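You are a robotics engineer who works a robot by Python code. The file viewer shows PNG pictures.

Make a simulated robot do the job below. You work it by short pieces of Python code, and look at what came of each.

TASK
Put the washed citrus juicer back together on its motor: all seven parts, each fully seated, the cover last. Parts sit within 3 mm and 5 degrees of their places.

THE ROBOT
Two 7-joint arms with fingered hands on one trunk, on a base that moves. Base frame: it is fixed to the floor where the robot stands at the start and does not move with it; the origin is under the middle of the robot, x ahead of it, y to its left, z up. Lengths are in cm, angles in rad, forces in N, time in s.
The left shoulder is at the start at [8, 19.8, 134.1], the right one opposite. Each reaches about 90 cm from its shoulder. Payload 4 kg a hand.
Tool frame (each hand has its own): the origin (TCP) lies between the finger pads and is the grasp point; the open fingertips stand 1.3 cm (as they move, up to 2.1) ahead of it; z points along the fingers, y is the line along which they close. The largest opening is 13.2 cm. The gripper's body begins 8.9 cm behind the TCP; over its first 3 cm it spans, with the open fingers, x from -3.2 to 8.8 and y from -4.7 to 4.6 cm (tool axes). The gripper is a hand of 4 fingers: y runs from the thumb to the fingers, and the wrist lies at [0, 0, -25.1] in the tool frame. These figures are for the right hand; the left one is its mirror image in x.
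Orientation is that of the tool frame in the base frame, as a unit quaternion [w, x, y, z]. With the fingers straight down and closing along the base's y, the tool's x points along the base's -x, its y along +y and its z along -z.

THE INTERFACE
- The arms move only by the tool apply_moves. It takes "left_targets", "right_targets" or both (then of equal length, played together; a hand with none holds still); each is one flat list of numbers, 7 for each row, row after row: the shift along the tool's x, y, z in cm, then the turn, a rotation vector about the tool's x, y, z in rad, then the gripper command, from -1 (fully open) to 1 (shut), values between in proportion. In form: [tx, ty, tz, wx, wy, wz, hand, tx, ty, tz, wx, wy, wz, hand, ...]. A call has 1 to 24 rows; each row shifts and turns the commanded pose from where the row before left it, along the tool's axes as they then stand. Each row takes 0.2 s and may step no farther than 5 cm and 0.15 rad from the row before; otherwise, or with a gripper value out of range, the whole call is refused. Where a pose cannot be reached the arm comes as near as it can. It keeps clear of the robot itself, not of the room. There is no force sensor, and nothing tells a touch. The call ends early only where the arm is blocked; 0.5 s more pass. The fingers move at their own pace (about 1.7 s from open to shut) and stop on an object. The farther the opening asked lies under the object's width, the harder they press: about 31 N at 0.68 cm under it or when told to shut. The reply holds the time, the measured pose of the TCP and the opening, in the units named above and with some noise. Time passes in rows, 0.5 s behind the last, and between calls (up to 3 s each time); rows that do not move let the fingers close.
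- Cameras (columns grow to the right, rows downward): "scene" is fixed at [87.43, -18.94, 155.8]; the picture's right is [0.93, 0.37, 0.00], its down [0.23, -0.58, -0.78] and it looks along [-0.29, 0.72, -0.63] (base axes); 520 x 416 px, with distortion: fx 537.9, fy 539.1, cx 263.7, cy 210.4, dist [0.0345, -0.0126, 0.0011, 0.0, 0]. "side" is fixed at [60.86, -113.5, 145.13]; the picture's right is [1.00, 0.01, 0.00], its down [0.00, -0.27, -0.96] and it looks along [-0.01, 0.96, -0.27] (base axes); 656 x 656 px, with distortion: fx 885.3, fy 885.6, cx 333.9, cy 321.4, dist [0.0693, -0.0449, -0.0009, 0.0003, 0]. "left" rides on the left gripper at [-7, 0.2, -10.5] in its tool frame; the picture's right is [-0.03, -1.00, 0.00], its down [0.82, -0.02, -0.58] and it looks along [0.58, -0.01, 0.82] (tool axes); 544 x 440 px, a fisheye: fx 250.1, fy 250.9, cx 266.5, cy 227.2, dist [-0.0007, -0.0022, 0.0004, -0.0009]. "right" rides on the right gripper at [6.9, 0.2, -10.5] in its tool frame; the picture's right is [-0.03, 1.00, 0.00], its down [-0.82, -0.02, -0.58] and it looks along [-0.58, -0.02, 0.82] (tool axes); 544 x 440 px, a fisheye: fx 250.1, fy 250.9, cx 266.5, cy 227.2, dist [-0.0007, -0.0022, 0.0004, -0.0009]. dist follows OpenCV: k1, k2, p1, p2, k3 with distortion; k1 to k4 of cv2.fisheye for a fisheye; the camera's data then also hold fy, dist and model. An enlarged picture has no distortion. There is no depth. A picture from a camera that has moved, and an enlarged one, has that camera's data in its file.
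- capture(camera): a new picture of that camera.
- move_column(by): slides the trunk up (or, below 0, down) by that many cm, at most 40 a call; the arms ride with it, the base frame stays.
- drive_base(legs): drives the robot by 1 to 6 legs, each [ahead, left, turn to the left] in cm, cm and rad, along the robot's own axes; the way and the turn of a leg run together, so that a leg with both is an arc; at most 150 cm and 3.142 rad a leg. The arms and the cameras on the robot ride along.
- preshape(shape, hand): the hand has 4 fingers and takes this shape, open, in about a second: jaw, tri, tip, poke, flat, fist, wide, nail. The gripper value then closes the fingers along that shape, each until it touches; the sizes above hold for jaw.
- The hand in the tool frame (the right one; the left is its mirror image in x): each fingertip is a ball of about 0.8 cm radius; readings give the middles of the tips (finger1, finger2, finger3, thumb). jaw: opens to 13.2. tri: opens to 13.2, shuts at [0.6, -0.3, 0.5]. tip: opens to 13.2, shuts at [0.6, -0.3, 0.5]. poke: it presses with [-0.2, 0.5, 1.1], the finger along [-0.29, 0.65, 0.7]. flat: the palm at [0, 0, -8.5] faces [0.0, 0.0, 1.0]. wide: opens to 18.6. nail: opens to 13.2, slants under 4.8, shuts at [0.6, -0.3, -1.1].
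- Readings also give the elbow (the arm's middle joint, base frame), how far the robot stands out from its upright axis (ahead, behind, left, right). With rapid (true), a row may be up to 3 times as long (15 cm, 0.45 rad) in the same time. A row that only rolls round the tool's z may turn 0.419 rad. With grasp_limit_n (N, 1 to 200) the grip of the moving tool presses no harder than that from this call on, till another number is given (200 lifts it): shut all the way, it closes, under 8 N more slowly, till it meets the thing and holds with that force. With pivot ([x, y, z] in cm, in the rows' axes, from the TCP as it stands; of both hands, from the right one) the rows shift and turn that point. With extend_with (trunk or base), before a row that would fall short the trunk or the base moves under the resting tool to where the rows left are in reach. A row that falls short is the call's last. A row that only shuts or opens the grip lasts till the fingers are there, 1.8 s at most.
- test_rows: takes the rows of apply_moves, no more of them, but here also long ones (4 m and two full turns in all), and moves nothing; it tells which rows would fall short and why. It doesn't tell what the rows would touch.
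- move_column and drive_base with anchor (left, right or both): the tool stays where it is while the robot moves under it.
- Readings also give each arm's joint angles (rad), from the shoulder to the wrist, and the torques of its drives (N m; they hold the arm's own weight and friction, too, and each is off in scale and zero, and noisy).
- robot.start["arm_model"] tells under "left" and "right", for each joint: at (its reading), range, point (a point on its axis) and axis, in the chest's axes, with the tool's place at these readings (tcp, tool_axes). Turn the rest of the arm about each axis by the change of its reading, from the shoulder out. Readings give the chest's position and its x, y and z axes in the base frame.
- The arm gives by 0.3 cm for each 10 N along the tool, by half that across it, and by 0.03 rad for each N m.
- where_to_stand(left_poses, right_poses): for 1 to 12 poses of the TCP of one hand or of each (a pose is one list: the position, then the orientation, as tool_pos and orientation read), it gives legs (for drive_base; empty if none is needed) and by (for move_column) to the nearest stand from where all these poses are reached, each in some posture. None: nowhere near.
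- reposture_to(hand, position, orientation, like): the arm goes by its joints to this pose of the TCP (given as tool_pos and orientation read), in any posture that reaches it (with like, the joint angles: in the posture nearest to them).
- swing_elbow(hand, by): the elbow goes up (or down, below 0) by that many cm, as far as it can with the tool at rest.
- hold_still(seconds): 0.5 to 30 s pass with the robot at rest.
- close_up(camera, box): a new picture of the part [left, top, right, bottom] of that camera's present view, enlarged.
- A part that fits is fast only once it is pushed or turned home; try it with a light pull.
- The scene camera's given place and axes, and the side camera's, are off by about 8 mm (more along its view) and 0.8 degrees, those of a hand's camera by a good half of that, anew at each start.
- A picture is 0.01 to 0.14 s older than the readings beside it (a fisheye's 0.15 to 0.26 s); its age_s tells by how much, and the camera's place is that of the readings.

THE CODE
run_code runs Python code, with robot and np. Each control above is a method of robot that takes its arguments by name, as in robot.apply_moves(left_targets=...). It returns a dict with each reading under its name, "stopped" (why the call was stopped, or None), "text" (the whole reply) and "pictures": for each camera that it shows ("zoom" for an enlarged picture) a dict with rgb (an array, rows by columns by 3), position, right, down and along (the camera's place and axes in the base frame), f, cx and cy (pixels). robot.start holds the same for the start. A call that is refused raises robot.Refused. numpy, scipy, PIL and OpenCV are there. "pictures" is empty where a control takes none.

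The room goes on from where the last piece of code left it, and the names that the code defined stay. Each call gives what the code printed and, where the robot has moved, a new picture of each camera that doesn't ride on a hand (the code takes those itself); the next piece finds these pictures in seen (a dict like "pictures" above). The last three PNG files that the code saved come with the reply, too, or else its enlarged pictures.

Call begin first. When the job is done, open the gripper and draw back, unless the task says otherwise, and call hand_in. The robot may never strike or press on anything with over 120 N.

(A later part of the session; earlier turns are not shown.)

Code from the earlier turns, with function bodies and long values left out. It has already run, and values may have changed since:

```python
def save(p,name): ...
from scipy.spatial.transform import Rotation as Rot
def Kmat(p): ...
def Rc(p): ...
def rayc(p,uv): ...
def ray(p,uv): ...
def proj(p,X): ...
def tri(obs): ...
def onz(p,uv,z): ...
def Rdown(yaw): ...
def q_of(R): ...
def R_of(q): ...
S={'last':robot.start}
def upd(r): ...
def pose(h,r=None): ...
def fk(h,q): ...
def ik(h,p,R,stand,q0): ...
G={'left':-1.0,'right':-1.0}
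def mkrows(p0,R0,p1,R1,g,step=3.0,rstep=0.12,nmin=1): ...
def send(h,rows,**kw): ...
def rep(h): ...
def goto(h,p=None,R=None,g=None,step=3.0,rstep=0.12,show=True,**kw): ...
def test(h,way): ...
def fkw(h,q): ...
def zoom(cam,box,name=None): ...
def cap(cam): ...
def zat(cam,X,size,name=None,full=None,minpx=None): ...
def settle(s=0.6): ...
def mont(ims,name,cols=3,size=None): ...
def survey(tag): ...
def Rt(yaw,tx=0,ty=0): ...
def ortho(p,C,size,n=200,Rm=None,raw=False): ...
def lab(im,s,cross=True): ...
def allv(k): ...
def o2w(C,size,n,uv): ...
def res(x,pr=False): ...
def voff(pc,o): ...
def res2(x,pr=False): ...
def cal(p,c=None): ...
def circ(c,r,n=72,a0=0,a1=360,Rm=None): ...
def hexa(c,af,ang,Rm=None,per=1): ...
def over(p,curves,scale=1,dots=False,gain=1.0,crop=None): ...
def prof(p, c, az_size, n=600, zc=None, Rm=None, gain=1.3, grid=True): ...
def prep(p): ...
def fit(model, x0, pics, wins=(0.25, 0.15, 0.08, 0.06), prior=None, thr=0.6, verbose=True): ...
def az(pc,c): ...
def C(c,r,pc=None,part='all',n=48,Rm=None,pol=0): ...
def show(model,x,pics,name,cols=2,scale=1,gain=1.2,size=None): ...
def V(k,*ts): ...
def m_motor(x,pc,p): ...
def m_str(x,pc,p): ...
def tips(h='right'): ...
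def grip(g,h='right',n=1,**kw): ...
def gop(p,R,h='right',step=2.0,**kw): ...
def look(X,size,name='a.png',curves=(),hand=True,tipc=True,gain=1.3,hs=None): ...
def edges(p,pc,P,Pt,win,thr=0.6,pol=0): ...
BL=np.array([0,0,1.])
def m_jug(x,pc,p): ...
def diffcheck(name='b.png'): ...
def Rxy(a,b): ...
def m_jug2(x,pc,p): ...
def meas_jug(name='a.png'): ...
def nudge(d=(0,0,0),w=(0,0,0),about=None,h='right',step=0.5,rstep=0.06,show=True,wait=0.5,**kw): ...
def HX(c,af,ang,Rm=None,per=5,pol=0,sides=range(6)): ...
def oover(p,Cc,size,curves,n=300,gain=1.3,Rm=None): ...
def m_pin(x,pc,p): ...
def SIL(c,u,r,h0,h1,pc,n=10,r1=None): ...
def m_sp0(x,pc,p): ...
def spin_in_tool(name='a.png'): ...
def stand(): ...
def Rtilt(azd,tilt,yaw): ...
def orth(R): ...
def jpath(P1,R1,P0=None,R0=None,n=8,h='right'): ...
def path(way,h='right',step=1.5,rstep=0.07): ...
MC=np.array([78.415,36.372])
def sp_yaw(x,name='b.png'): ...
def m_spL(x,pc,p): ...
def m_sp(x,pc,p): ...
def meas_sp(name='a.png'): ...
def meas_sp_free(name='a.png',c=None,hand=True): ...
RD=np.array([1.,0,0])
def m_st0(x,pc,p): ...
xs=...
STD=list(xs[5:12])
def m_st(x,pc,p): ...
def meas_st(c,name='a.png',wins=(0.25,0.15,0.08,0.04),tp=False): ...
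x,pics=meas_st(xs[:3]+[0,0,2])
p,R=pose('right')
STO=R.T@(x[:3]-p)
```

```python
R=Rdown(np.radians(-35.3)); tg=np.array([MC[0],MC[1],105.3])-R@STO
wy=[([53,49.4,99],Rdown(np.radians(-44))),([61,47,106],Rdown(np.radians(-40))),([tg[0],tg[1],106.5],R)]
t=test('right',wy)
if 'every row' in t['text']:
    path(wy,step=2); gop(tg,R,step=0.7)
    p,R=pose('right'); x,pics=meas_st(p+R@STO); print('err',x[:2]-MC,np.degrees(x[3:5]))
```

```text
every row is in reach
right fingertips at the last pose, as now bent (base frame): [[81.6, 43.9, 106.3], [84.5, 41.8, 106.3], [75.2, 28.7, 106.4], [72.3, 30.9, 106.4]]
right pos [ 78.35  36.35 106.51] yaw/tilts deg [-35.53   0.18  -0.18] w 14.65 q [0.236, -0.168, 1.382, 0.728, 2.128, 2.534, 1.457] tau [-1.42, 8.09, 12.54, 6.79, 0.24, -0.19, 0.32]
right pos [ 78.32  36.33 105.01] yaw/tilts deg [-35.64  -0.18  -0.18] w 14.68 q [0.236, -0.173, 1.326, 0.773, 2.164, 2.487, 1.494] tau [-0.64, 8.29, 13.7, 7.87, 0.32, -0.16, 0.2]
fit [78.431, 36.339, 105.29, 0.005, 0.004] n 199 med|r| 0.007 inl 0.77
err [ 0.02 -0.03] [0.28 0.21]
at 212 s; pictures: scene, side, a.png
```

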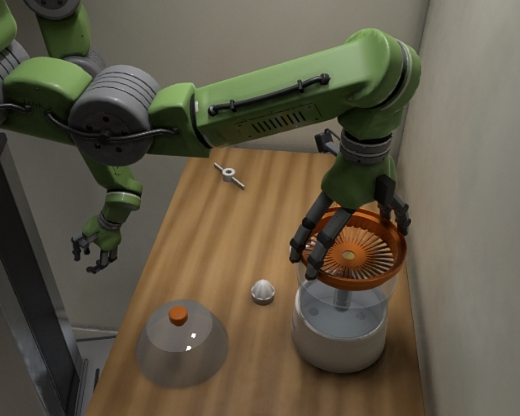

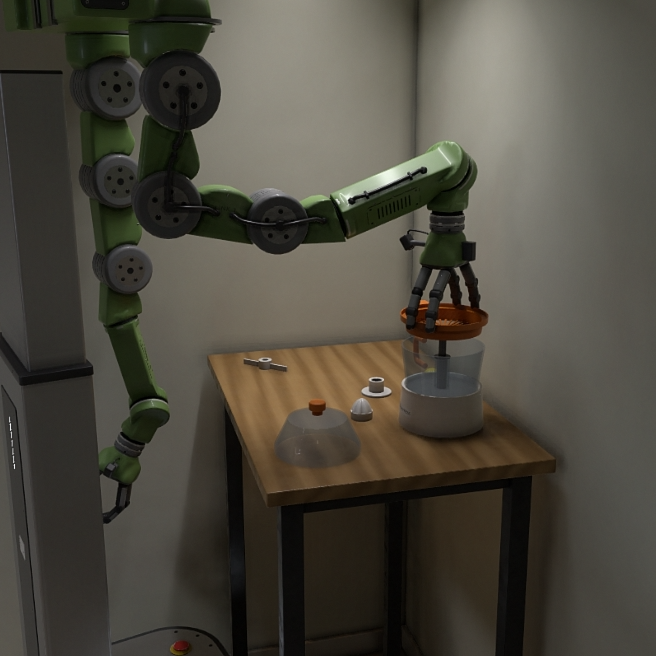

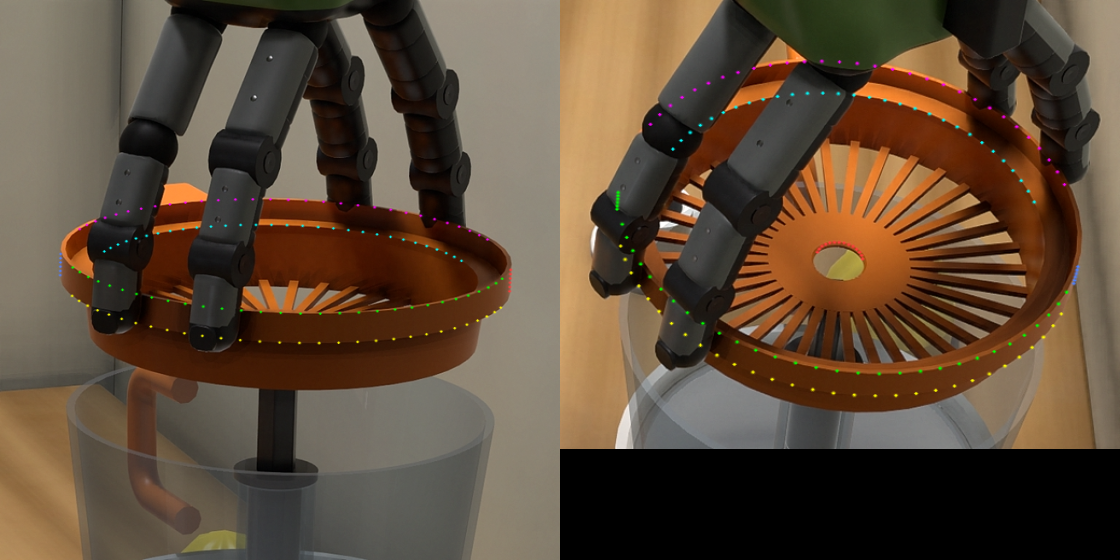

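```python
AX=np.array([78.39,36.39])
def st_step(z,corr=True,step=0.25):
    global x,pics
    d=np.r_[(AX-x[:2])*(0.7 if corr else 0),z-x[2]]; c=x[:3]+d
    nudge(d,step=step); x,pics=meas_st(c); print('   err',x[:2]-AX,'z',round(x[2],2),np.degrees(x[3:5]))
    return abs(x[2]-z)<0.15 and np.linalg.norm(x[:2]-AX)<0.12
ok=st_step(104.5) and st_step(103.5) and st_step(102.0) and st_step(100.9)
```

```text
right pos [ 78.42  36.36 104.22] yaw/tilts deg [-35.64  -0.18  -0.18] w 14.69 q [0.236, -0.175, 1.297, 0.792, 2.182, 2.464, 1.513] tau [-1.46, 8.55, 13.64, 6.82, 0.45, -0.29, 0.33]
fit [78.367, 36.388, 104.462, 0.003, -0.0] n 202 med|r| 0.007 inl 0.80
   err [-0.02 -0.  ] z 104.46 [ 0.2  -0.03]
right pos [ 78.31  36.35 103.35] yaw/tilts deg [-35.64  -0.18  -0.18] w 14.66 q [0.236, -0.169, 1.262, 0.808, 2.203, 2.436, 1.532] tau [-1.37, 8.12, 12.89, 7.38, 0.4, -0.29, 0.37]
fit [78.422, 36.335, 103.497, -0.002, -0.013] n 204 med|r| 0.007 inl 0.77
   err [ 0.03 -0.06] z 103.5 [-0.09 -0.72]
right pos [ 78.39  36.24 101.66] yaw/tilts deg [-35.64  -0.22  -0.07] w 14.66 q [0.237, -0.166, 1.21, 0.833, 2.236, 2.389, 1.566] tau [-1.01, 7.77, 12.47, 7.28, 0.35, -0.34, 0.28]
fit [78.416, 36.268, 101.972, -0.001, -0.013] n 199 med|r| 0.006 inl 0.78
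   err [ 0.03 -0.12] z 101.97 [-0.09 -0.74]
at 217 s; pictures: scene, side, a.png
```

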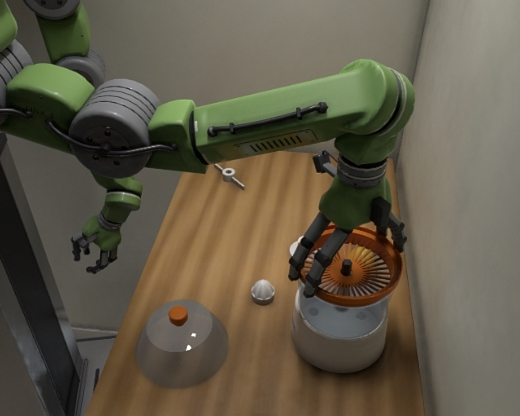

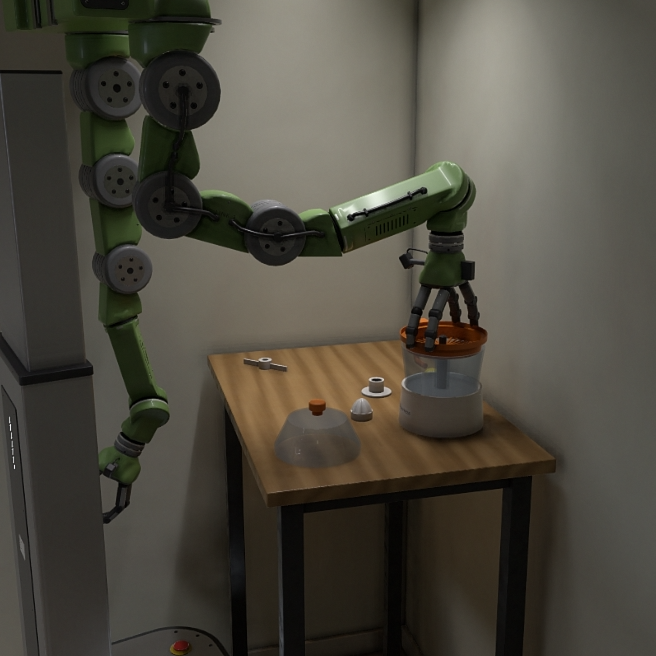

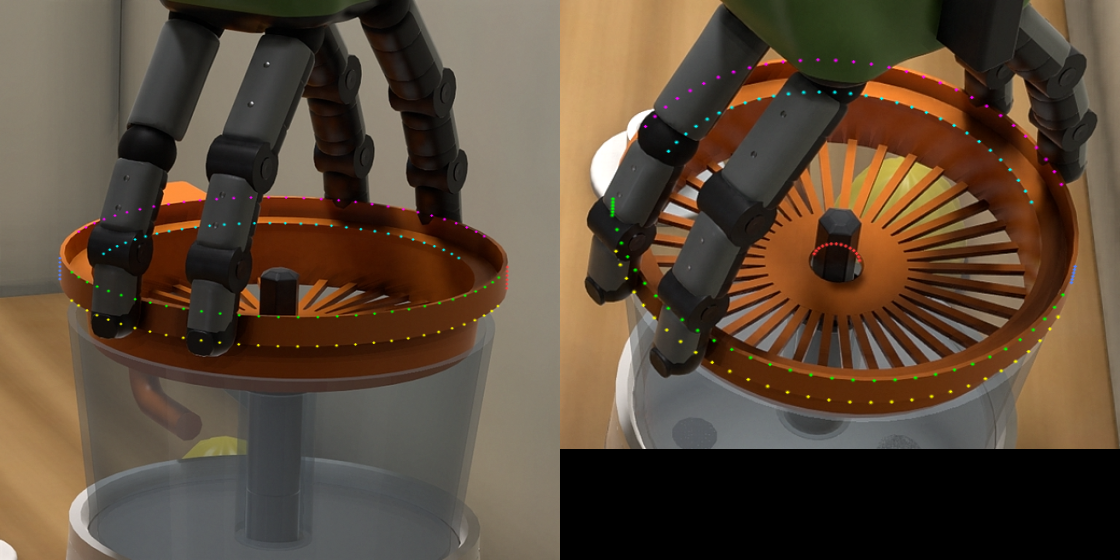

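```python
nudge([0,0.11,-0.1],[0,0.011,0],about=x[:3]); x,pics=meas_st(x[:3]+[0,0.1,-0.1]); print(x[:2]-AX,np.degrees(x[3:5]))
AX=np.array([78.41,36.385])
ok=st_step(101.3) and st_step(100.8,step=0.15)
if ok: st_step(100.58,step=0.1)
```

```text
right pos [ 78.22  36.47 101.7 ] yaw/tilts deg [-35.53   0.11   0.4 ] w 14.66 q [0.237, -0.162, 1.204, 0.833, 2.244, 2.391, 1.567] tau [-1.29, 8.51, 12.4, 7.75, 0.42, -0.14, 0.44]
fit [78.35, 36.465, 101.866, 0.006, -0.008] n 201 med|r| 0.006 inl 0.75
[-0.04  0.07] [ 0.36 -0.46]
right pos [ 78.31  36.5  101.03] yaw/tilts deg [-35.53   0.11   0.4 ] w 14.66 q [0.239, -0.159, 1.183, 0.84, 2.258, 2.372, 1.58] tau [-0.93, 7.4, 12.15, 7.34, 0.45, -0.24, 0.37]
fit [78.399, 36.451, 101.274, 0.006, -0.008] n 207 med|r| 0.009 inl 0.69
   err [-0.01  0.07] z 101.27 [ 0.36 -0.46]
right pos [ 78.32  36.38 100.64] yaw/tilts deg [-35.64   0.11   0.4 ] w 14.68 q [0.239, -0.155, 1.169, 0.845, 2.267, 2.358, 1.588] tau [-1.59, 7.49, 12.5, 6.98, 0.42, -0.3, 0.29]
fit [78.407, 36.409, 100.855, 0.007, -0.007] n 203 med|r| 0.012 inl 0.65
   err [-0.    0.02] z 100.85 [ 0.4  -0.41]
right pos [ 78.31  36.47 100.31] yaw/tilts deg [-35.64   0.22   0.07] w 14.71 q [0.237, -0.162, 1.199, 0.799, 2.283, 2.33, 1.609] tau [-1.41, 7.64, 11.43, 6.84, 0.42, -0.34, 0.29]
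fit [78.386, 36.39, 100.646, 0.001, -0.001] n 205 med|r| 0.008 inl 0.70
   err [-0.02  0.  ] z 100.65 [ 0.03 -0.08]
at 223 s; pictures: scene, side, a.png
```

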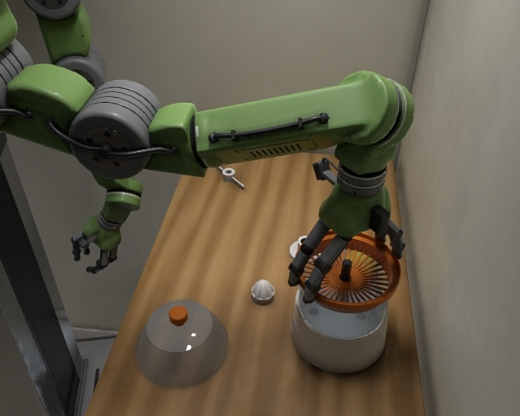

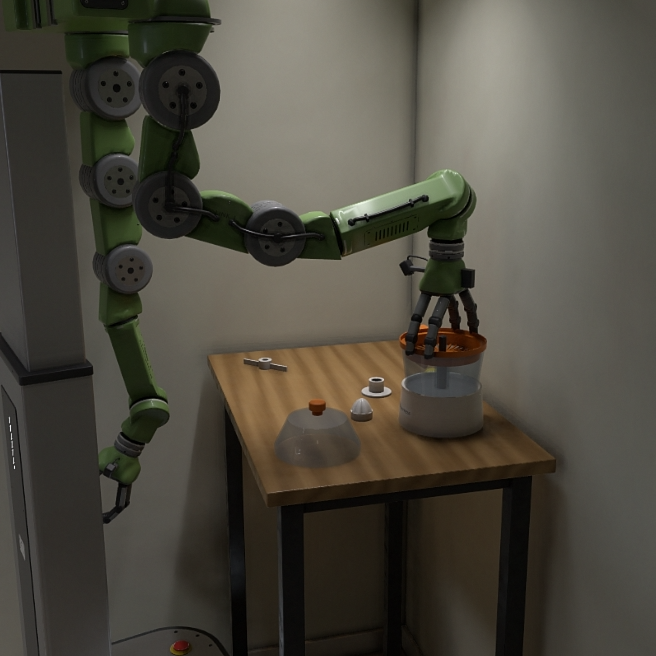

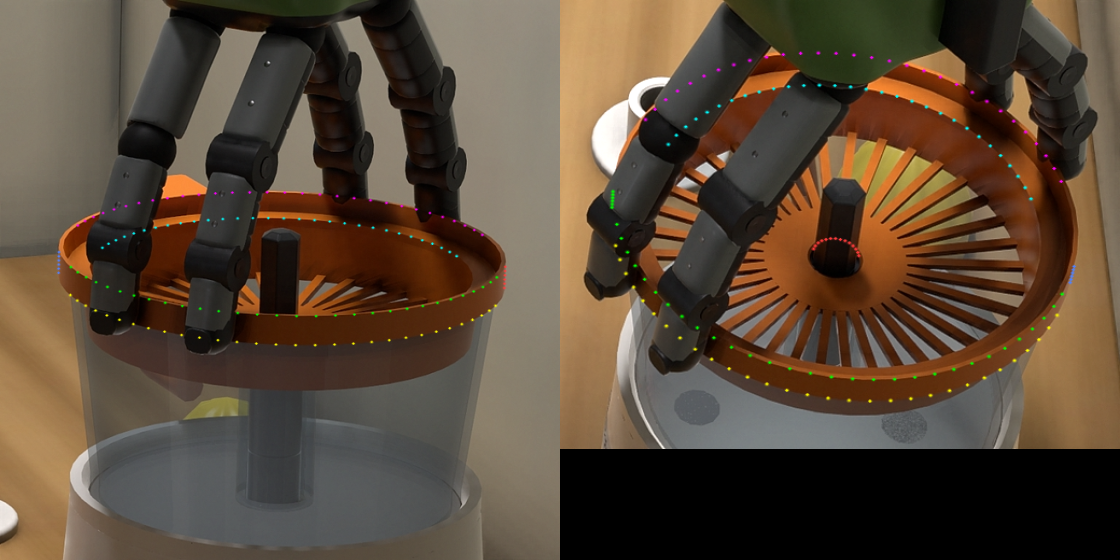

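```python
grip(-0.8); settle(0.6)
nudge([0,0,6],step=1.0,show=False)
goto('right',[66,52,106],Rdown(np.radians(-10)),step=2.5)
upd(robot.preshape(shape='jaw',hand='right')); G['right']=0.3
goto('right',[56,60,101],Rdown(np.radians(10)),step=2.5); settle()
x,pics=meas_st([78.39,36.39,100.65]); xST=x.copy()
def VE(c,u,r,ang,h0,h1,n=10):
    e=np.array([np.cos(np.radians(ang)),np.sin(np.radians(ang)),0])*r; P=np.array(c)+e+np.linspace(h0,h1,n)[:,None]*u; return P,P+u*0.01,0
def meas_top(h0=-1.6,name='b.png',z=101.1,a0=15):
    c=np.array([78.37,36.4,z]); pics=[zat('side',c,6),zat('scene',c,6)]; u=np.array([0,0,1.])
    def f(y,pc,p):
        out=[HX([y[0],y[1],y[3]],1.21,y[2],None,4,sides=[3,4,5])] if p['cam']=='scene' else [HX([y[0],y[1],y[3]],1.21,y[2],None,4,sides=[3,4])]
        out+=[VE([y[0],y[1],y[3]],u,0.695,y[2]+a,h0,-0.15) for a in (180,240,300,360)]
        return out
    y=fit(f,[c[0],c[1],a0,z],pics,wins=(0.1,0.06,0.04)); mont([oover(p,y[[0,1,3]]-[0,0,0.5],4,[k[0] for k in f(y,cal(p),p)],400,gain=2.0,Rm=Rc(p)@np.diag([1,-1,-1])) for p in pics],name,2); return y
yt=meas_top()
a=zat('side',[44.2,68.4,85.7],14); mont([oover(a,[44.21,68.39,85.7],14,[],700,Rm=np.c_[[np.cos(np.radians(-29.55)),np.sin(np.radians(-29.55)),0],[0,0,1],[np.sin(np.radians(-29.55)),-np.cos(np.radians(-29.55)),0]])[250:450]],'c.png')
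```

```text
w 16.71 tips [[1.77, 9.2, -0.54], [-1.81, 9.04, -0.57], [-1.78, -9.11, -0.64], [1.95, -9.18, -0.77]]
right pos [ 65.87  52.01 106.11] yaw/tilts deg [-9.98  0.1   0.12] w 16.72 q [-0.232, -0.353, 1.473, 0.833, 2.122, 2.548, 1.471] tau [-1.64, 6.66, 12.43, 7.26, 0.35, -0.17, 0.27]
right pos [ 55.89  59.95 100.99] yaw/tilts deg [10.21  0.2  -0.36] w 5.18 q [-0.548, -0.316, 1.269, 0.923, 2.227, 2.405, 1.539] tau [-0.86, 6.66, 12.1, 7.73, 0.42, -0.18, 0.46]
fit [78.369, 36.379, 100.646, 0.001, -0.001] n 268 med|r| 0.005 inl 0.87
fit [78.365, 36.343, 11.564, 101.175] n 100 med|r| 0.005 inl 0.87
at 233 s; pictures: scene, side, a.png, b.png, c.png
```

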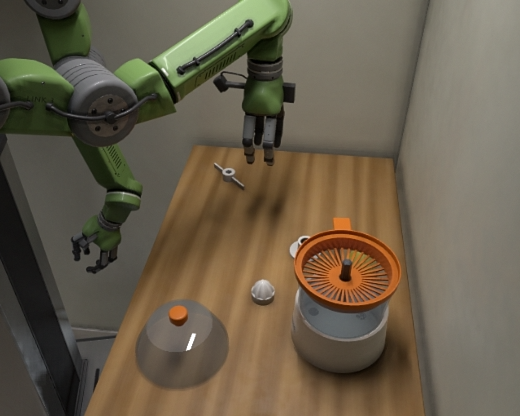

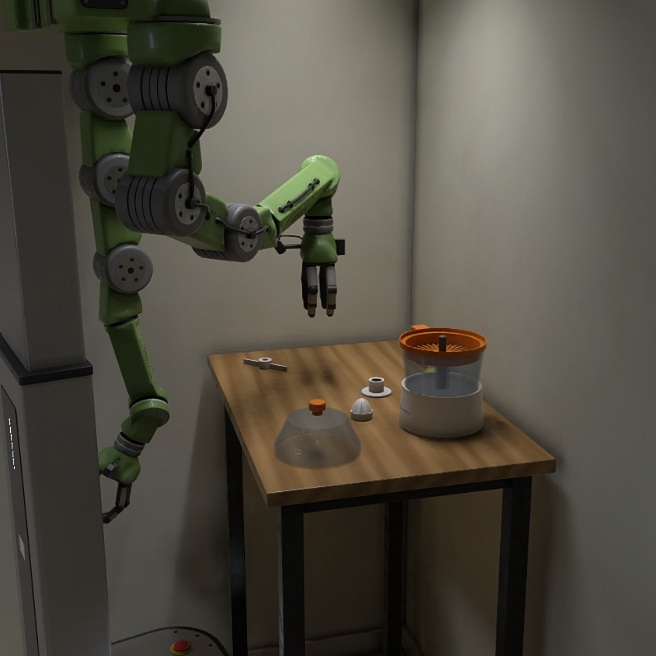

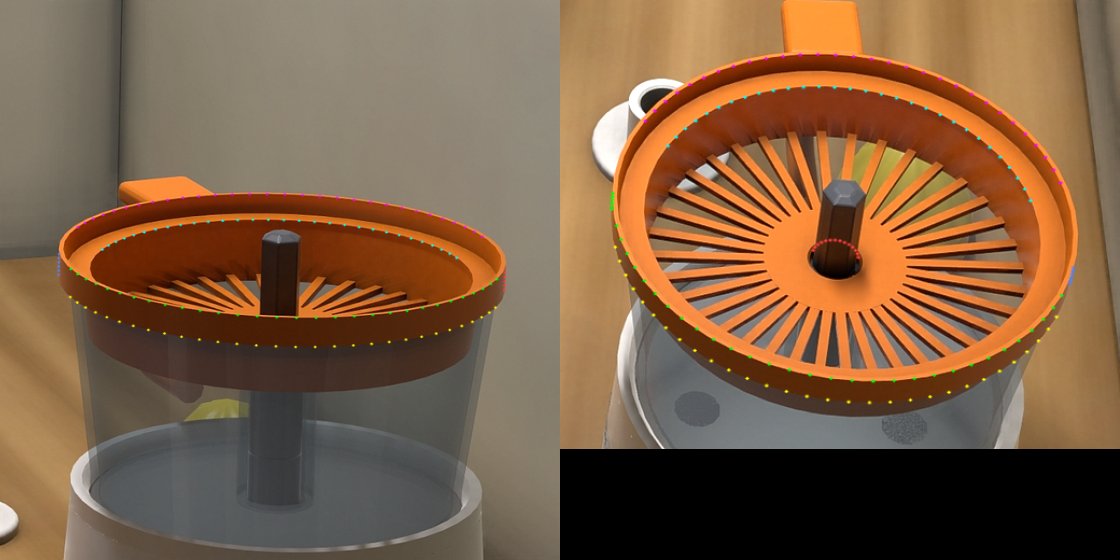

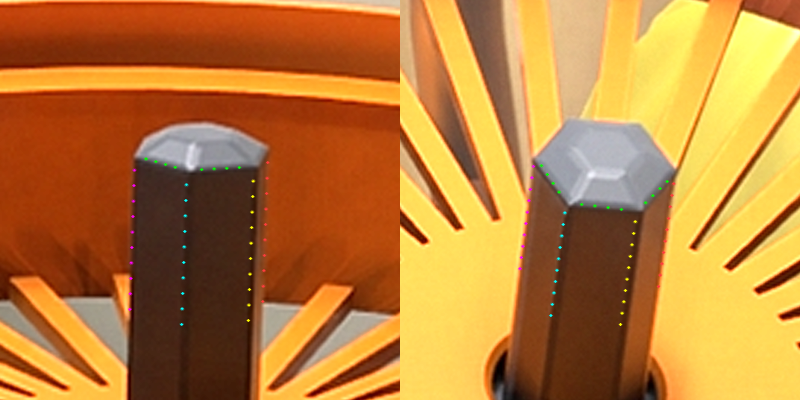

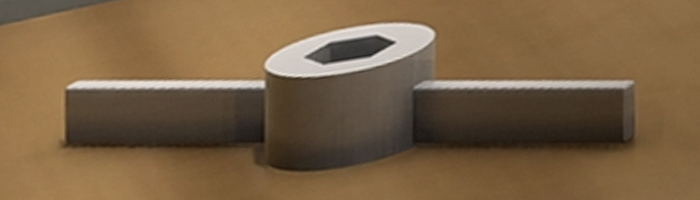

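```python
def top_hex(z=101.13,a0=15,name='b.png'):
    q=zat('scene',[78.37,36.38,z],6); f=lambda y,pc,p:[HX([y[0],y[1],z],y[3],y[2],None,6)]
    y=fit(f,[78.37,36.38,a0,1.22],[q],wins=(0.08,0.05,0.03)); return y
yt=top_hex()
def LN(a,b,n=8,pol=0):
    P=np.linspace(a,b,n); return P,P+(np.array(b)-a)*0.002,pol
def m_pd(x,pc,p):
    c=np.array(x[:3]); Rm=Rxy(x[3],x[4]); Rw=Rm@Rot.from_euler('z',x[5]-30,degrees=True).as_matrix()  # c = hub top centre, x[5] = vertex angle
    out=[C(c,1.403,pc,n=40,Rm=Rm,pol=BL),HX(c,1.316,x[5],Rm,4,pol=-BL)]
    for s in (1,-1):
        out+=[LN(c+Rw@[s*3.0,PDD[0]*s,-PDD[1]],c+Rw@[s*5.3,PDD[0]*s,-PDD[1]],8,-BL),LN(c+Rw@[s*3.0,-PDD[0]*s,-PDD[1]],c+Rw@[s*5.3,-PDD[0]*s,-PDD[1]],8,BL)]
    return out
PDD=[0.15,0.75]
pics=[zat('side',[44.2,68.4,86],14),zat('scene',[44.2,68.4,86],14)]
def m_pd0(x,pc,p):
    PDD[:]=x[6:8]; return m_pd(x,pc,p)
xp=fit(m_pd0,[44.21,68.39,86.73,0,0,0.45,0.15,0.75],pics,wins=(0.1,0.06,0.04),prior=[1,1,1,0.003,0.003,10,1,1]); PDD[:]=xp[6:8]; show(m_pd,xp,pics,'a.png',2,size=500)
YP=np.radians(xp[5]-30); G['right']=0.35
t=test('right',[([xp[0],xp[1],95],Rdown(YP)),([xp[0],xp[1],86.6],Rdown(YP))])
if 'every row' in t['text']: gop(np.array([xp[0],xp[1],91]),Rdown(YP))
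```

```text
fit [78.354, 36.394, 14.949, 1.227] n 36 med|r| 0.003 inl 1.00
fit [44.176, 68.51, 86.673, 0.002, -0.001, 0.483, 0.196, 0.7] n 200 med|r| 0.005 inl 0.99
every row is in reach
right fingertips at the last pose, as now bent (base frame): [[44.4, 72.0, 86.1], [47.5, 70.3, 86.1], [44.5, 65.0, 86.1], [41.3, 66.8, 86.1]]
right pos [44.19 68.42 91.  ] yaw/tilts deg [-29.43   0.25  -0.05] w 4.14 q [-0.873, 0.003, 0.738, 0.944, 2.44, 2.079, 2.768] tau [-1.04, 8.62, 11.69, 7.42, 0.5, -0.18, 0.38]
at 237 s; pictures: scene, side, a.png
```

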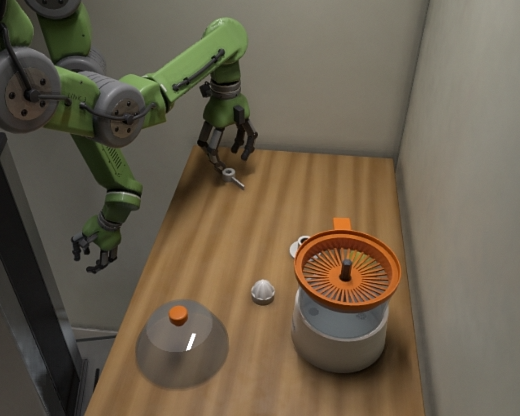

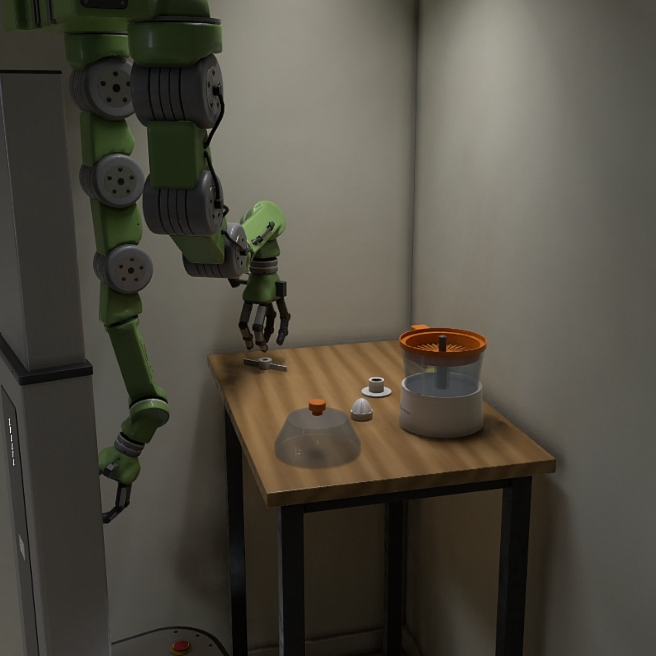

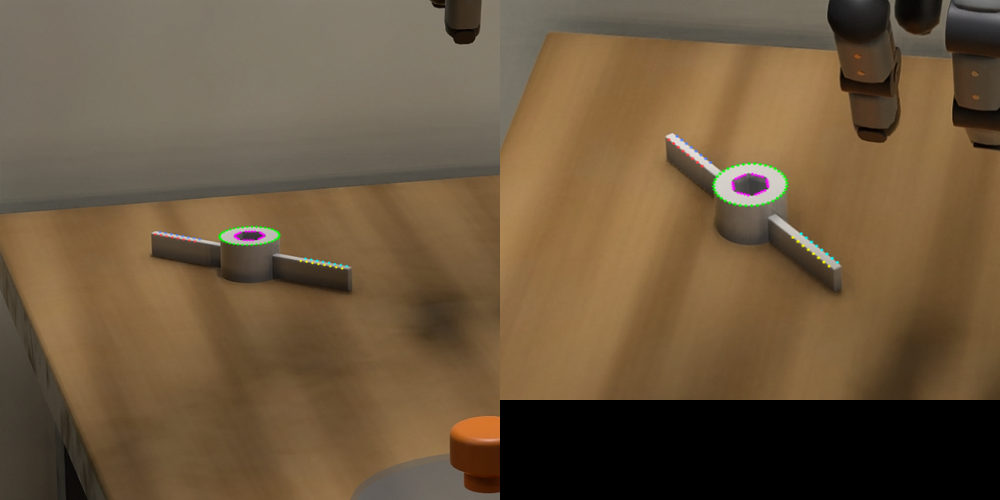

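```python
def pd_hand(c,ang,name='a.png',free=True):
    p,R=pose('right'); q=zat('right',c,9)
    f=lambda y,pc,p: m_pd([y[0],y[1],y[2],0,0,y[3]],pc,p)
    y=fit(f,list(c)+[ang],[q],wins=(0.25,0.12,0.06,0.04)); print('in tool',R.T@(y[:3]-p)); 
    a=zat('side',c,12); mont([over(q,[k[0] for k in f(y,cal(q),q)],dots=True,gain=1.3),over(a,[circ(t,0.8,Rm=Rc(a)) for t in tips()],gain=1.5)],name,2,500); return y,R.T@(y[:3]-p)
y,L=pd_hand(xp[:3],0.5)
if np.linalg.norm(L[:2])<0.4:
    p,R=pose('right'); nudge(R@[L[0],L[1],0]+[0,0,87.6-p[2]],step=0.8)
    y,L=pd_hand(xp[:3],0.5)
```

```text
fit [44.227, 68.426, 86.684, 0.379] n 90 med|r| 0.003 inl 1.00
in tool [-0.04  0.04  4.32]
right pos [44.22 68.49 87.69] yaw/tilts deg [-29.43   0.25  -0.05] w 4.14 q [-0.873, 0.047, 0.637, 0.916, 2.508, 1.953, 2.834] tau [-1.17, 7.67, 11.14, 7.27, 0.36, -0.29, 0.31]
fit [44.366, 68.363, 86.752, 0.384] n 91 med|r| 0.004 inl 1.00
in tool [-0.19 -0.04  0.94]
at 239 s; pictures: scene, side, a.png
```

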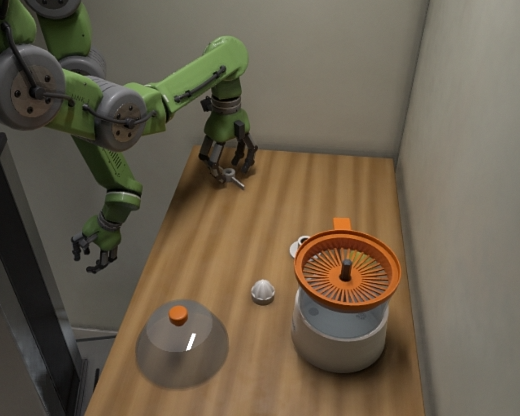

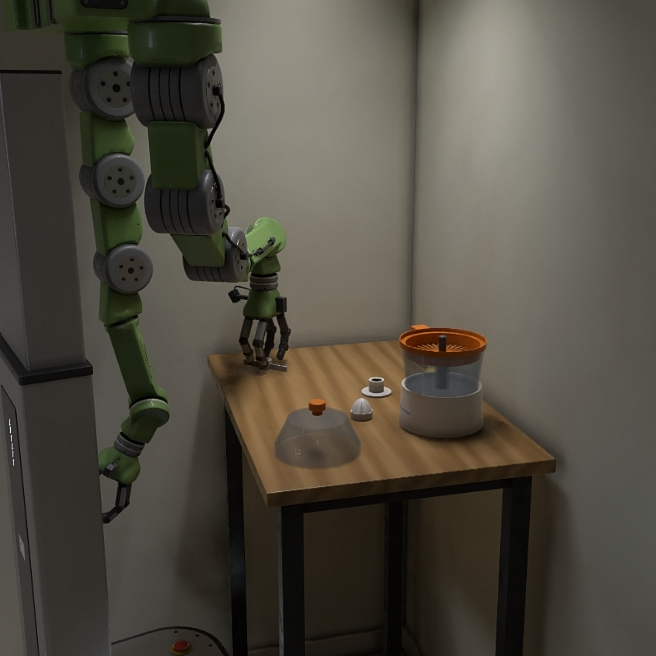

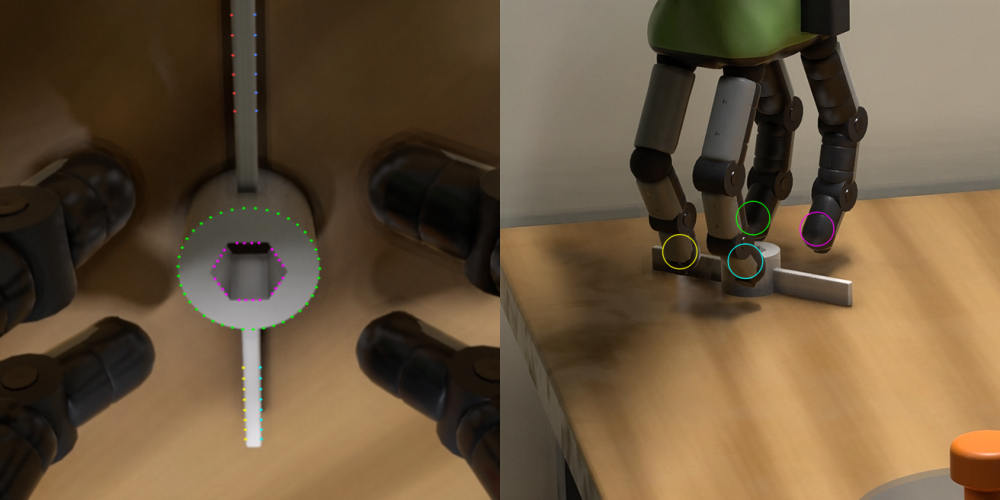

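```python
p,R=pose('right'); nudge(R@[L[0]*0.8,L[1],0]+[0,0,-1.05],step=0.4)
y,L=pd_hand(xp[:3],0.5)
if np.linalg.norm(L[:2])<0.2:
    grip(1.0,grasp_limit_n=10); settle(1.0); print(S['last']['right_gripper_width'],S['last']['right_fingertips'])
    y,L=pd_hand(xp[:3],0.5,'b.png')
```

```text
right pos [44.33 68.42 86.54] yaw/tilts deg [-29.43   0.25  -0.05] w 4.14 q [-0.869, 0.061, 0.607, 0.906, 2.527, 1.916, 2.85] tau [-0.79, 8.92, 11.12, 6.88, 0.51, -0.23, 0.36]
fit [44.309, 68.399, 86.717, 0.429] n 85 med|r| 0.003 inl 0.96
in tool [ 0.01 -0.03 -0.18]
w 0.11 tips [[1.74, 1.16, 0.62], [-1.78, 1.17, 0.57], [-1.8, -1.12, 0.6], [1.95, -0.7, 0.54]]
0.06 [[1.82, 0.95, 0.55], [-1.77, 0.84, 0.42], [-1.84, -0.66, 0.53], [1.9, -0.51, 0.47]]
fit [43.956, 68.651, 87.276, 1.421] n 42 med|r| 0.023 inl 0.69
in tool [ 0.44  0.01 -0.73]
at 243 s; pictures: scene, side, a.png, b.png
```

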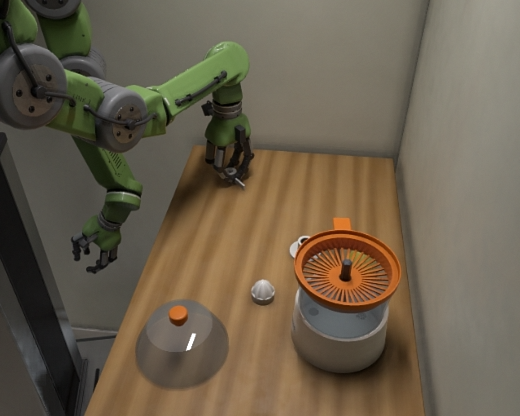

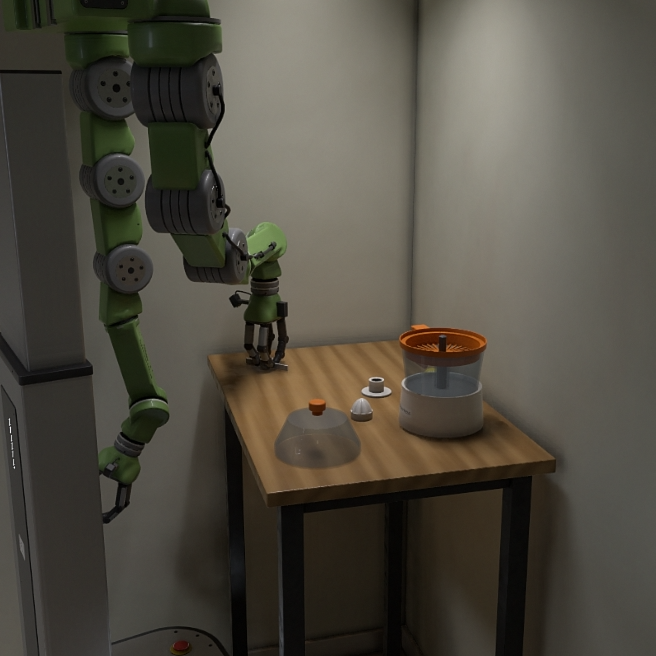

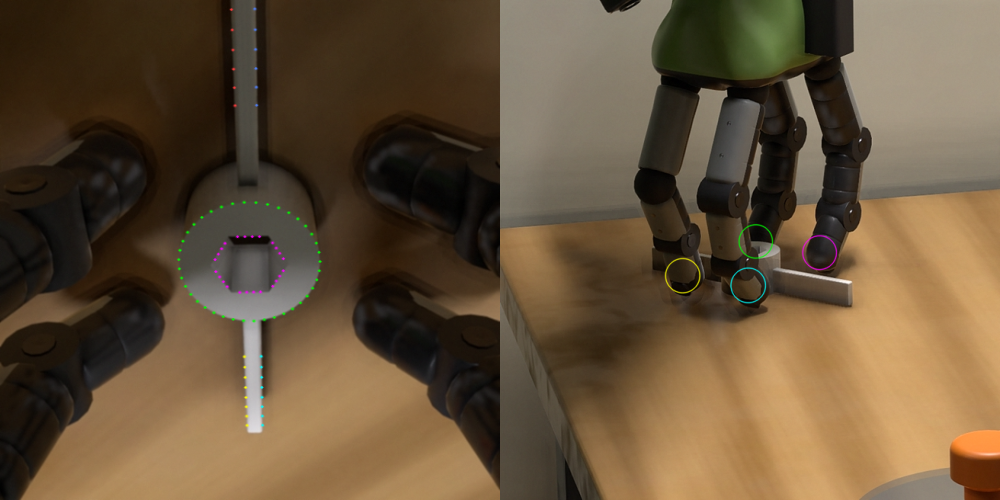

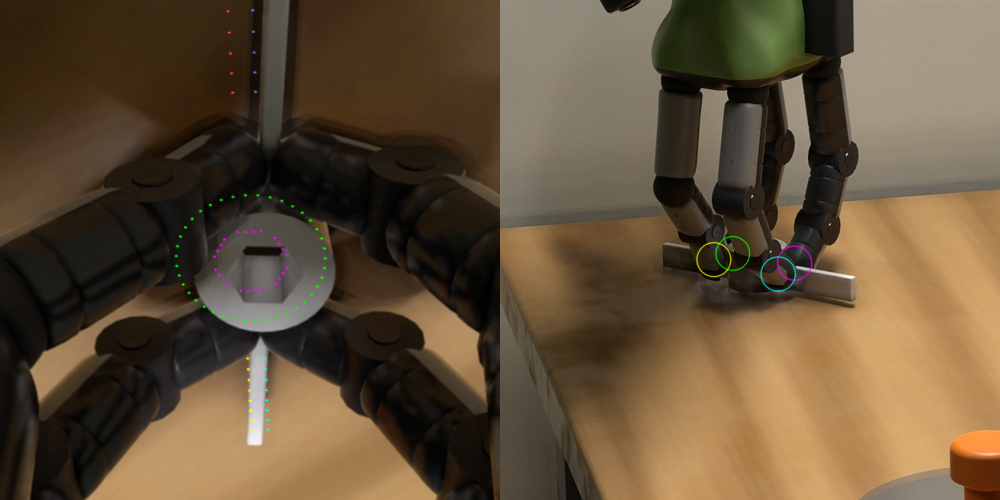

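```python
nudge([0,0,1.5],step=0.5,show=False); nudge([2,-1,3.5],step=1.0)
def pd_meas(x0,name='a.png',wins=(0.3,0.15,0.08,0.04),cams=('side','scene','right')):
    p,R=pose('right'); c=np.array(x0[:3]); pics=[zat(k,c,14 if k!='right' else 9) for k in cams]
    x=fit(m_pd,x0,pics,wins=wins); show(m_pd,x,pics,name,3,gain=1.4,size=500); print('in tool',R.T@(x[:3]-p),'tilt',np.degrees(x[3:5]),'ang',x[5]); return x,pics
p,R=pose('right')
x,pics=pd_meas(list(p+R@[-0.1,0.27,-0.25])+[0,0,-1.5]); print(S['last']['right_fingertips'])
```

```text
right pos [46.42 67.3  91.66] yaw/tilts deg [-29.43   0.25  -0.05] w 0.04 q [-0.819, -0.024, 0.759, 0.974, 2.419, 2.115, 2.695] tau [-0.91, 8.53, 11.42, 7.13, 0.54, -0.29, 0.28]
fit [46.569, 67.504, 91.931, 0.003, -0.013, -2.575] n 226 med|r| 0.011 inl 0.65
in tool [-0.03  0.25 -0.27] tilt [ 0.17 -0.74] ang -2.5752606128486875
[[1.82, 0.95, 0.55], [-1.77, 0.84, 0.42], [-1.84, -0.66, 0.53], [1.9, -0.51, 0.47]]
at 246 s; pictures: scene, side, a.png
```

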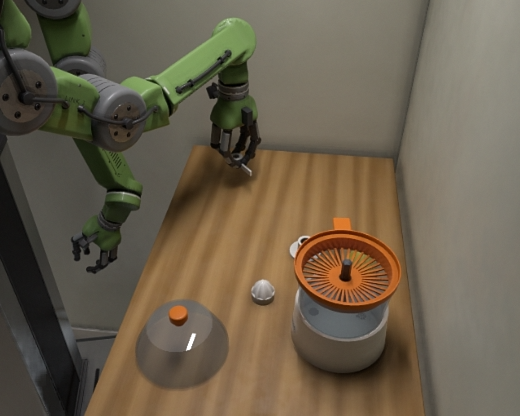

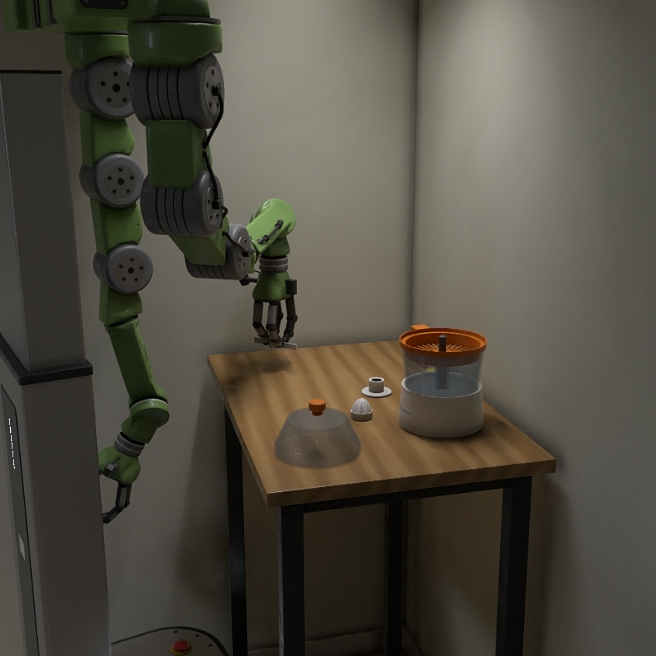

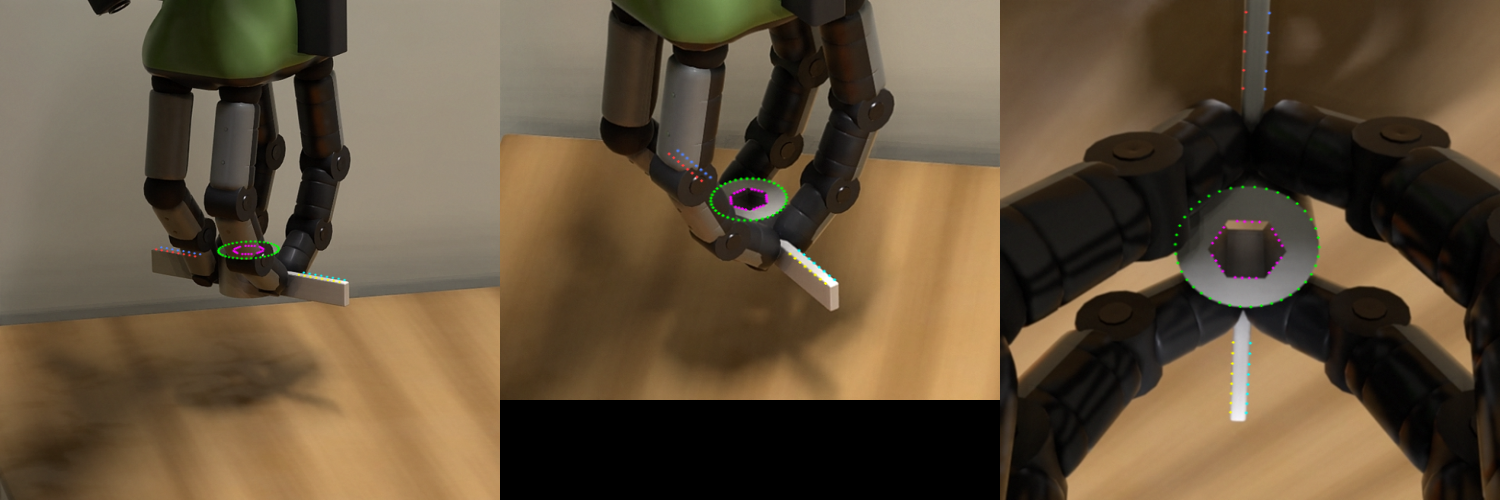

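```python
xh,_=pd_meas(x,cams=('right',),wins=(0.1,0.06,0.04))
p,R=pose('right'); PDO=R.T@(xh[:3]-p); yaw0=np.degrees(np.arctan2(-R[1,0],-R[0,0])); PDY=xh[5]-yaw0
AXS=np.array([78.355,36.394])
R=Rdown(np.radians(15.0-PDY)); tg=np.array([AXS[0],AXS[1],104.2])-R@PDO
wy=[([52,62,101],Rdown(np.radians(-25))),([62,52,106],Rdown(np.radians(-18))),([tg[0],tg[1],106],R)]
t=test('right',wy)
if 'every row' in t['text']:
    path(wy,step=2); gop(tg,R,step=0.7)
    p,R=pose('right'); x,pics=pd_meas(list(p+R@PDO)+[0,0,15],wins=(0.2,0.12,0.06,0.04)); print('err',x[:2]-AXS)
```

```text
fit [46.442, 67.578, 92.154, 0.007, 0.017, -2.474] n 82 med|r| 0.007 inl 0.95
in tool [ 0.12  0.25 -0.49] tilt [0.42 0.95] ang -2.473790267811755
every row is in reach
right fingertips at the last pose, as now bent (base frame): [[76.7, 37.5, 105.6], [80.2, 36.6, 105.7], [79.9, 35.1, 105.7], [76.3, 36.1, 105.6]]
right pos [ 78.19  36.21 106.19] yaw/tilts deg [-12.18  -0.43  -0.28] w 0.0 q [0.237, -0.208, 1.447, 0.674, 2.187, 2.454, 1.11] tau [-1.75, 8.27, 12.78, 6.5, 0.25, -0.12, 0.41]
right pos [ 78.42  36.22 103.72] yaw/tilts deg [-11.93  -0.01   0.11] w 0.0 q [0.243, -0.194, 1.358, 0.707, 2.243, 2.388, 1.147] tau [-0.99, 7.29, 12.19, 7.39, 0.38, -0.33, 0.4]
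fit [78.347, 36.481, 104.066, -0.024, -0.001, 14.606] n 148 med|r| 0.017 inl 0.68
in tool [ 0.13  0.24 -0.35] tilt [-1.35 -0.06] ang 14.605595247166233
err [-0.01  0.09]
at 257 s; pictures: scene, side, a.png
```

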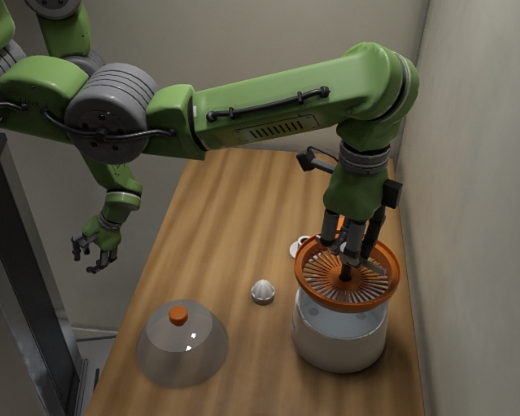

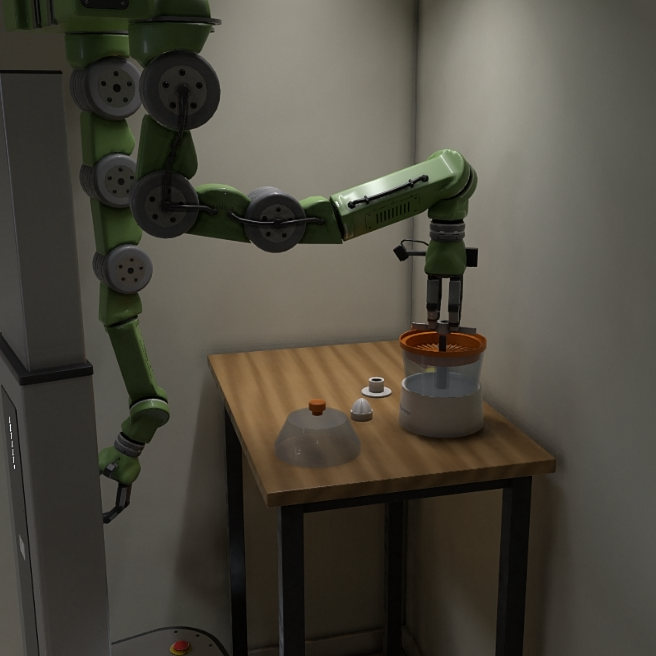

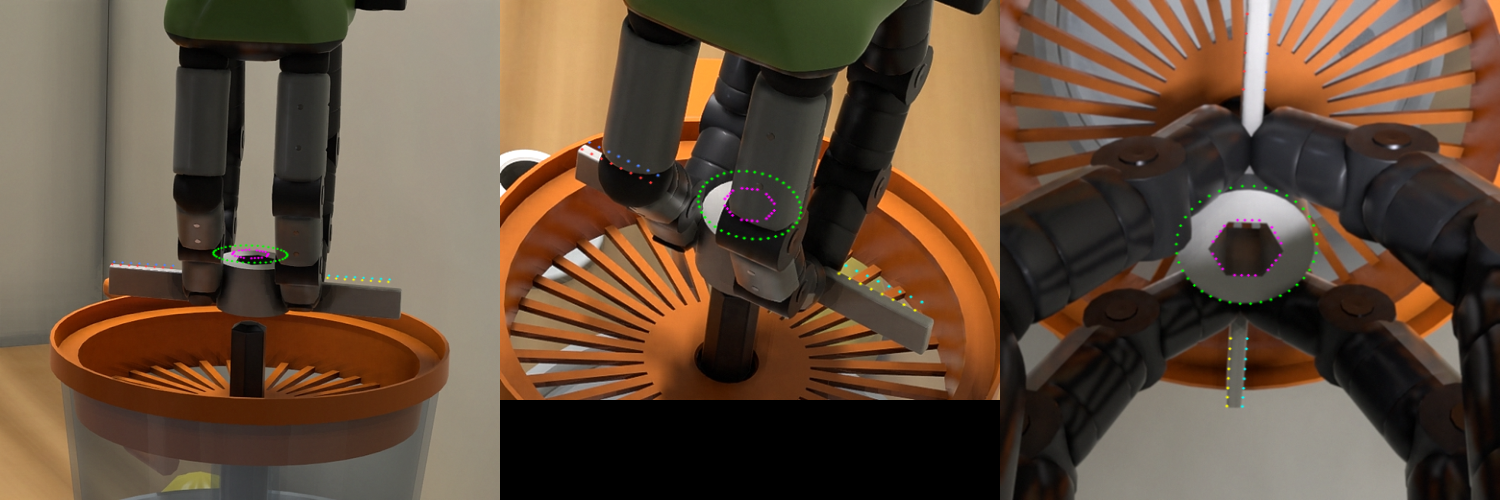

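```python
def m_pw0(x,pc,p,top=False):
    c=np.array(x[:3]); Rm=Rxy(x[3],x[4]); u=Rm[:,2]; Rw=Rm@Rot.from_euler('z',x[5]-30,degrees=True).as_matrix()
    ht,zt,zb,Lw,hh=x[6:11]; W=lambda a,b,d: c+Rw@[a,b,-d]
    out=[C(c-u*hh,1.403,pc,(-35,35),12,Rm)]
    if top: out+=[C(c,1.403,pc,n=40,Rm=Rm,pol=BL)]
    else: out+=[C(c,1.403,pc,(-35,35),10,Rm,pol=BL)]
    for s in (1,-1):
        a0=3.3 if (s>0 or p['cam']=='side') else 5.0
        out+=[LN(W(s*a0,ht,zt),W(s*5.4,ht,zt),10),LN(W(s*a0,-ht,zt),W(s*5.4,-ht,zt),10),LN(W(s*a0,-ht,zb),W(s*5.4,-ht,zb),10)]
        out+=[LN(W(s*Lw,-ht,zt+0.15),W(s*Lw,-ht,zb-0.15),6)]
    return out
f=lambda x,pc,p:m_pw0(x,pc,p,True)
pf=V('paddle','scene','side'); xw=fit(f,list(xp[:6])+[0.15,0.7,1.88,5.6,1.9],pf,wins=(0.12,0.06,0.04),prior=[1,1,1,0.003,0.003,10,1,1,1,1,1]); PWD=list(xw[6:11])
def m_pw(x,pc,p): return m_pw0(list(x[:6])+PWD,pc,p)
def pw_meas(x0,name='a.png',wins=(0.25,0.15,0.08,0.04)):
    p,R=pose('right'); c=np.array(x0[:3])-[0,0,1]; pics=[zat(k,c,14) for k in ('side','scene')]
    x=fit(m_pw,x0,pics,wins=wins,prior=[1,1,1,0.02,0.2,30]); show(m_pw,x,pics,name,2,gain=1.4,size=650)
    b=x[:3]-Rxy(*x[3:5])[:,2]*PWD[4]; print('in tool',R.T@(x[:3]-p),'tilt',np.degrees(x[3:5]),'ang',round(x[5],2),'foot',b,'err',b[:2]-AXS); return x,b,pics
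x,b,pics=pw_meas([78.35,36.45,103.85,0,0.01,14.6])
```

```text
fit [44.188, 68.478, 86.688, 0.003, -0.002, 0.422, 0.194, 0.703, 1.89, 5.557, 1.869] n 253 med|r| 0.004 inl 0.98
fit [78.507, 36.309, 103.892, 0.012, 0.011, 14.462] n 179 med|r| 0.009 inl 0.75
in tool [-0.07  0.1  -0.17] tilt [0.68 0.62] ang 14.46 foot [ 78.49  36.33 102.02] err [ 0.13 -0.06]
at 257 s; pictures: a.png
```

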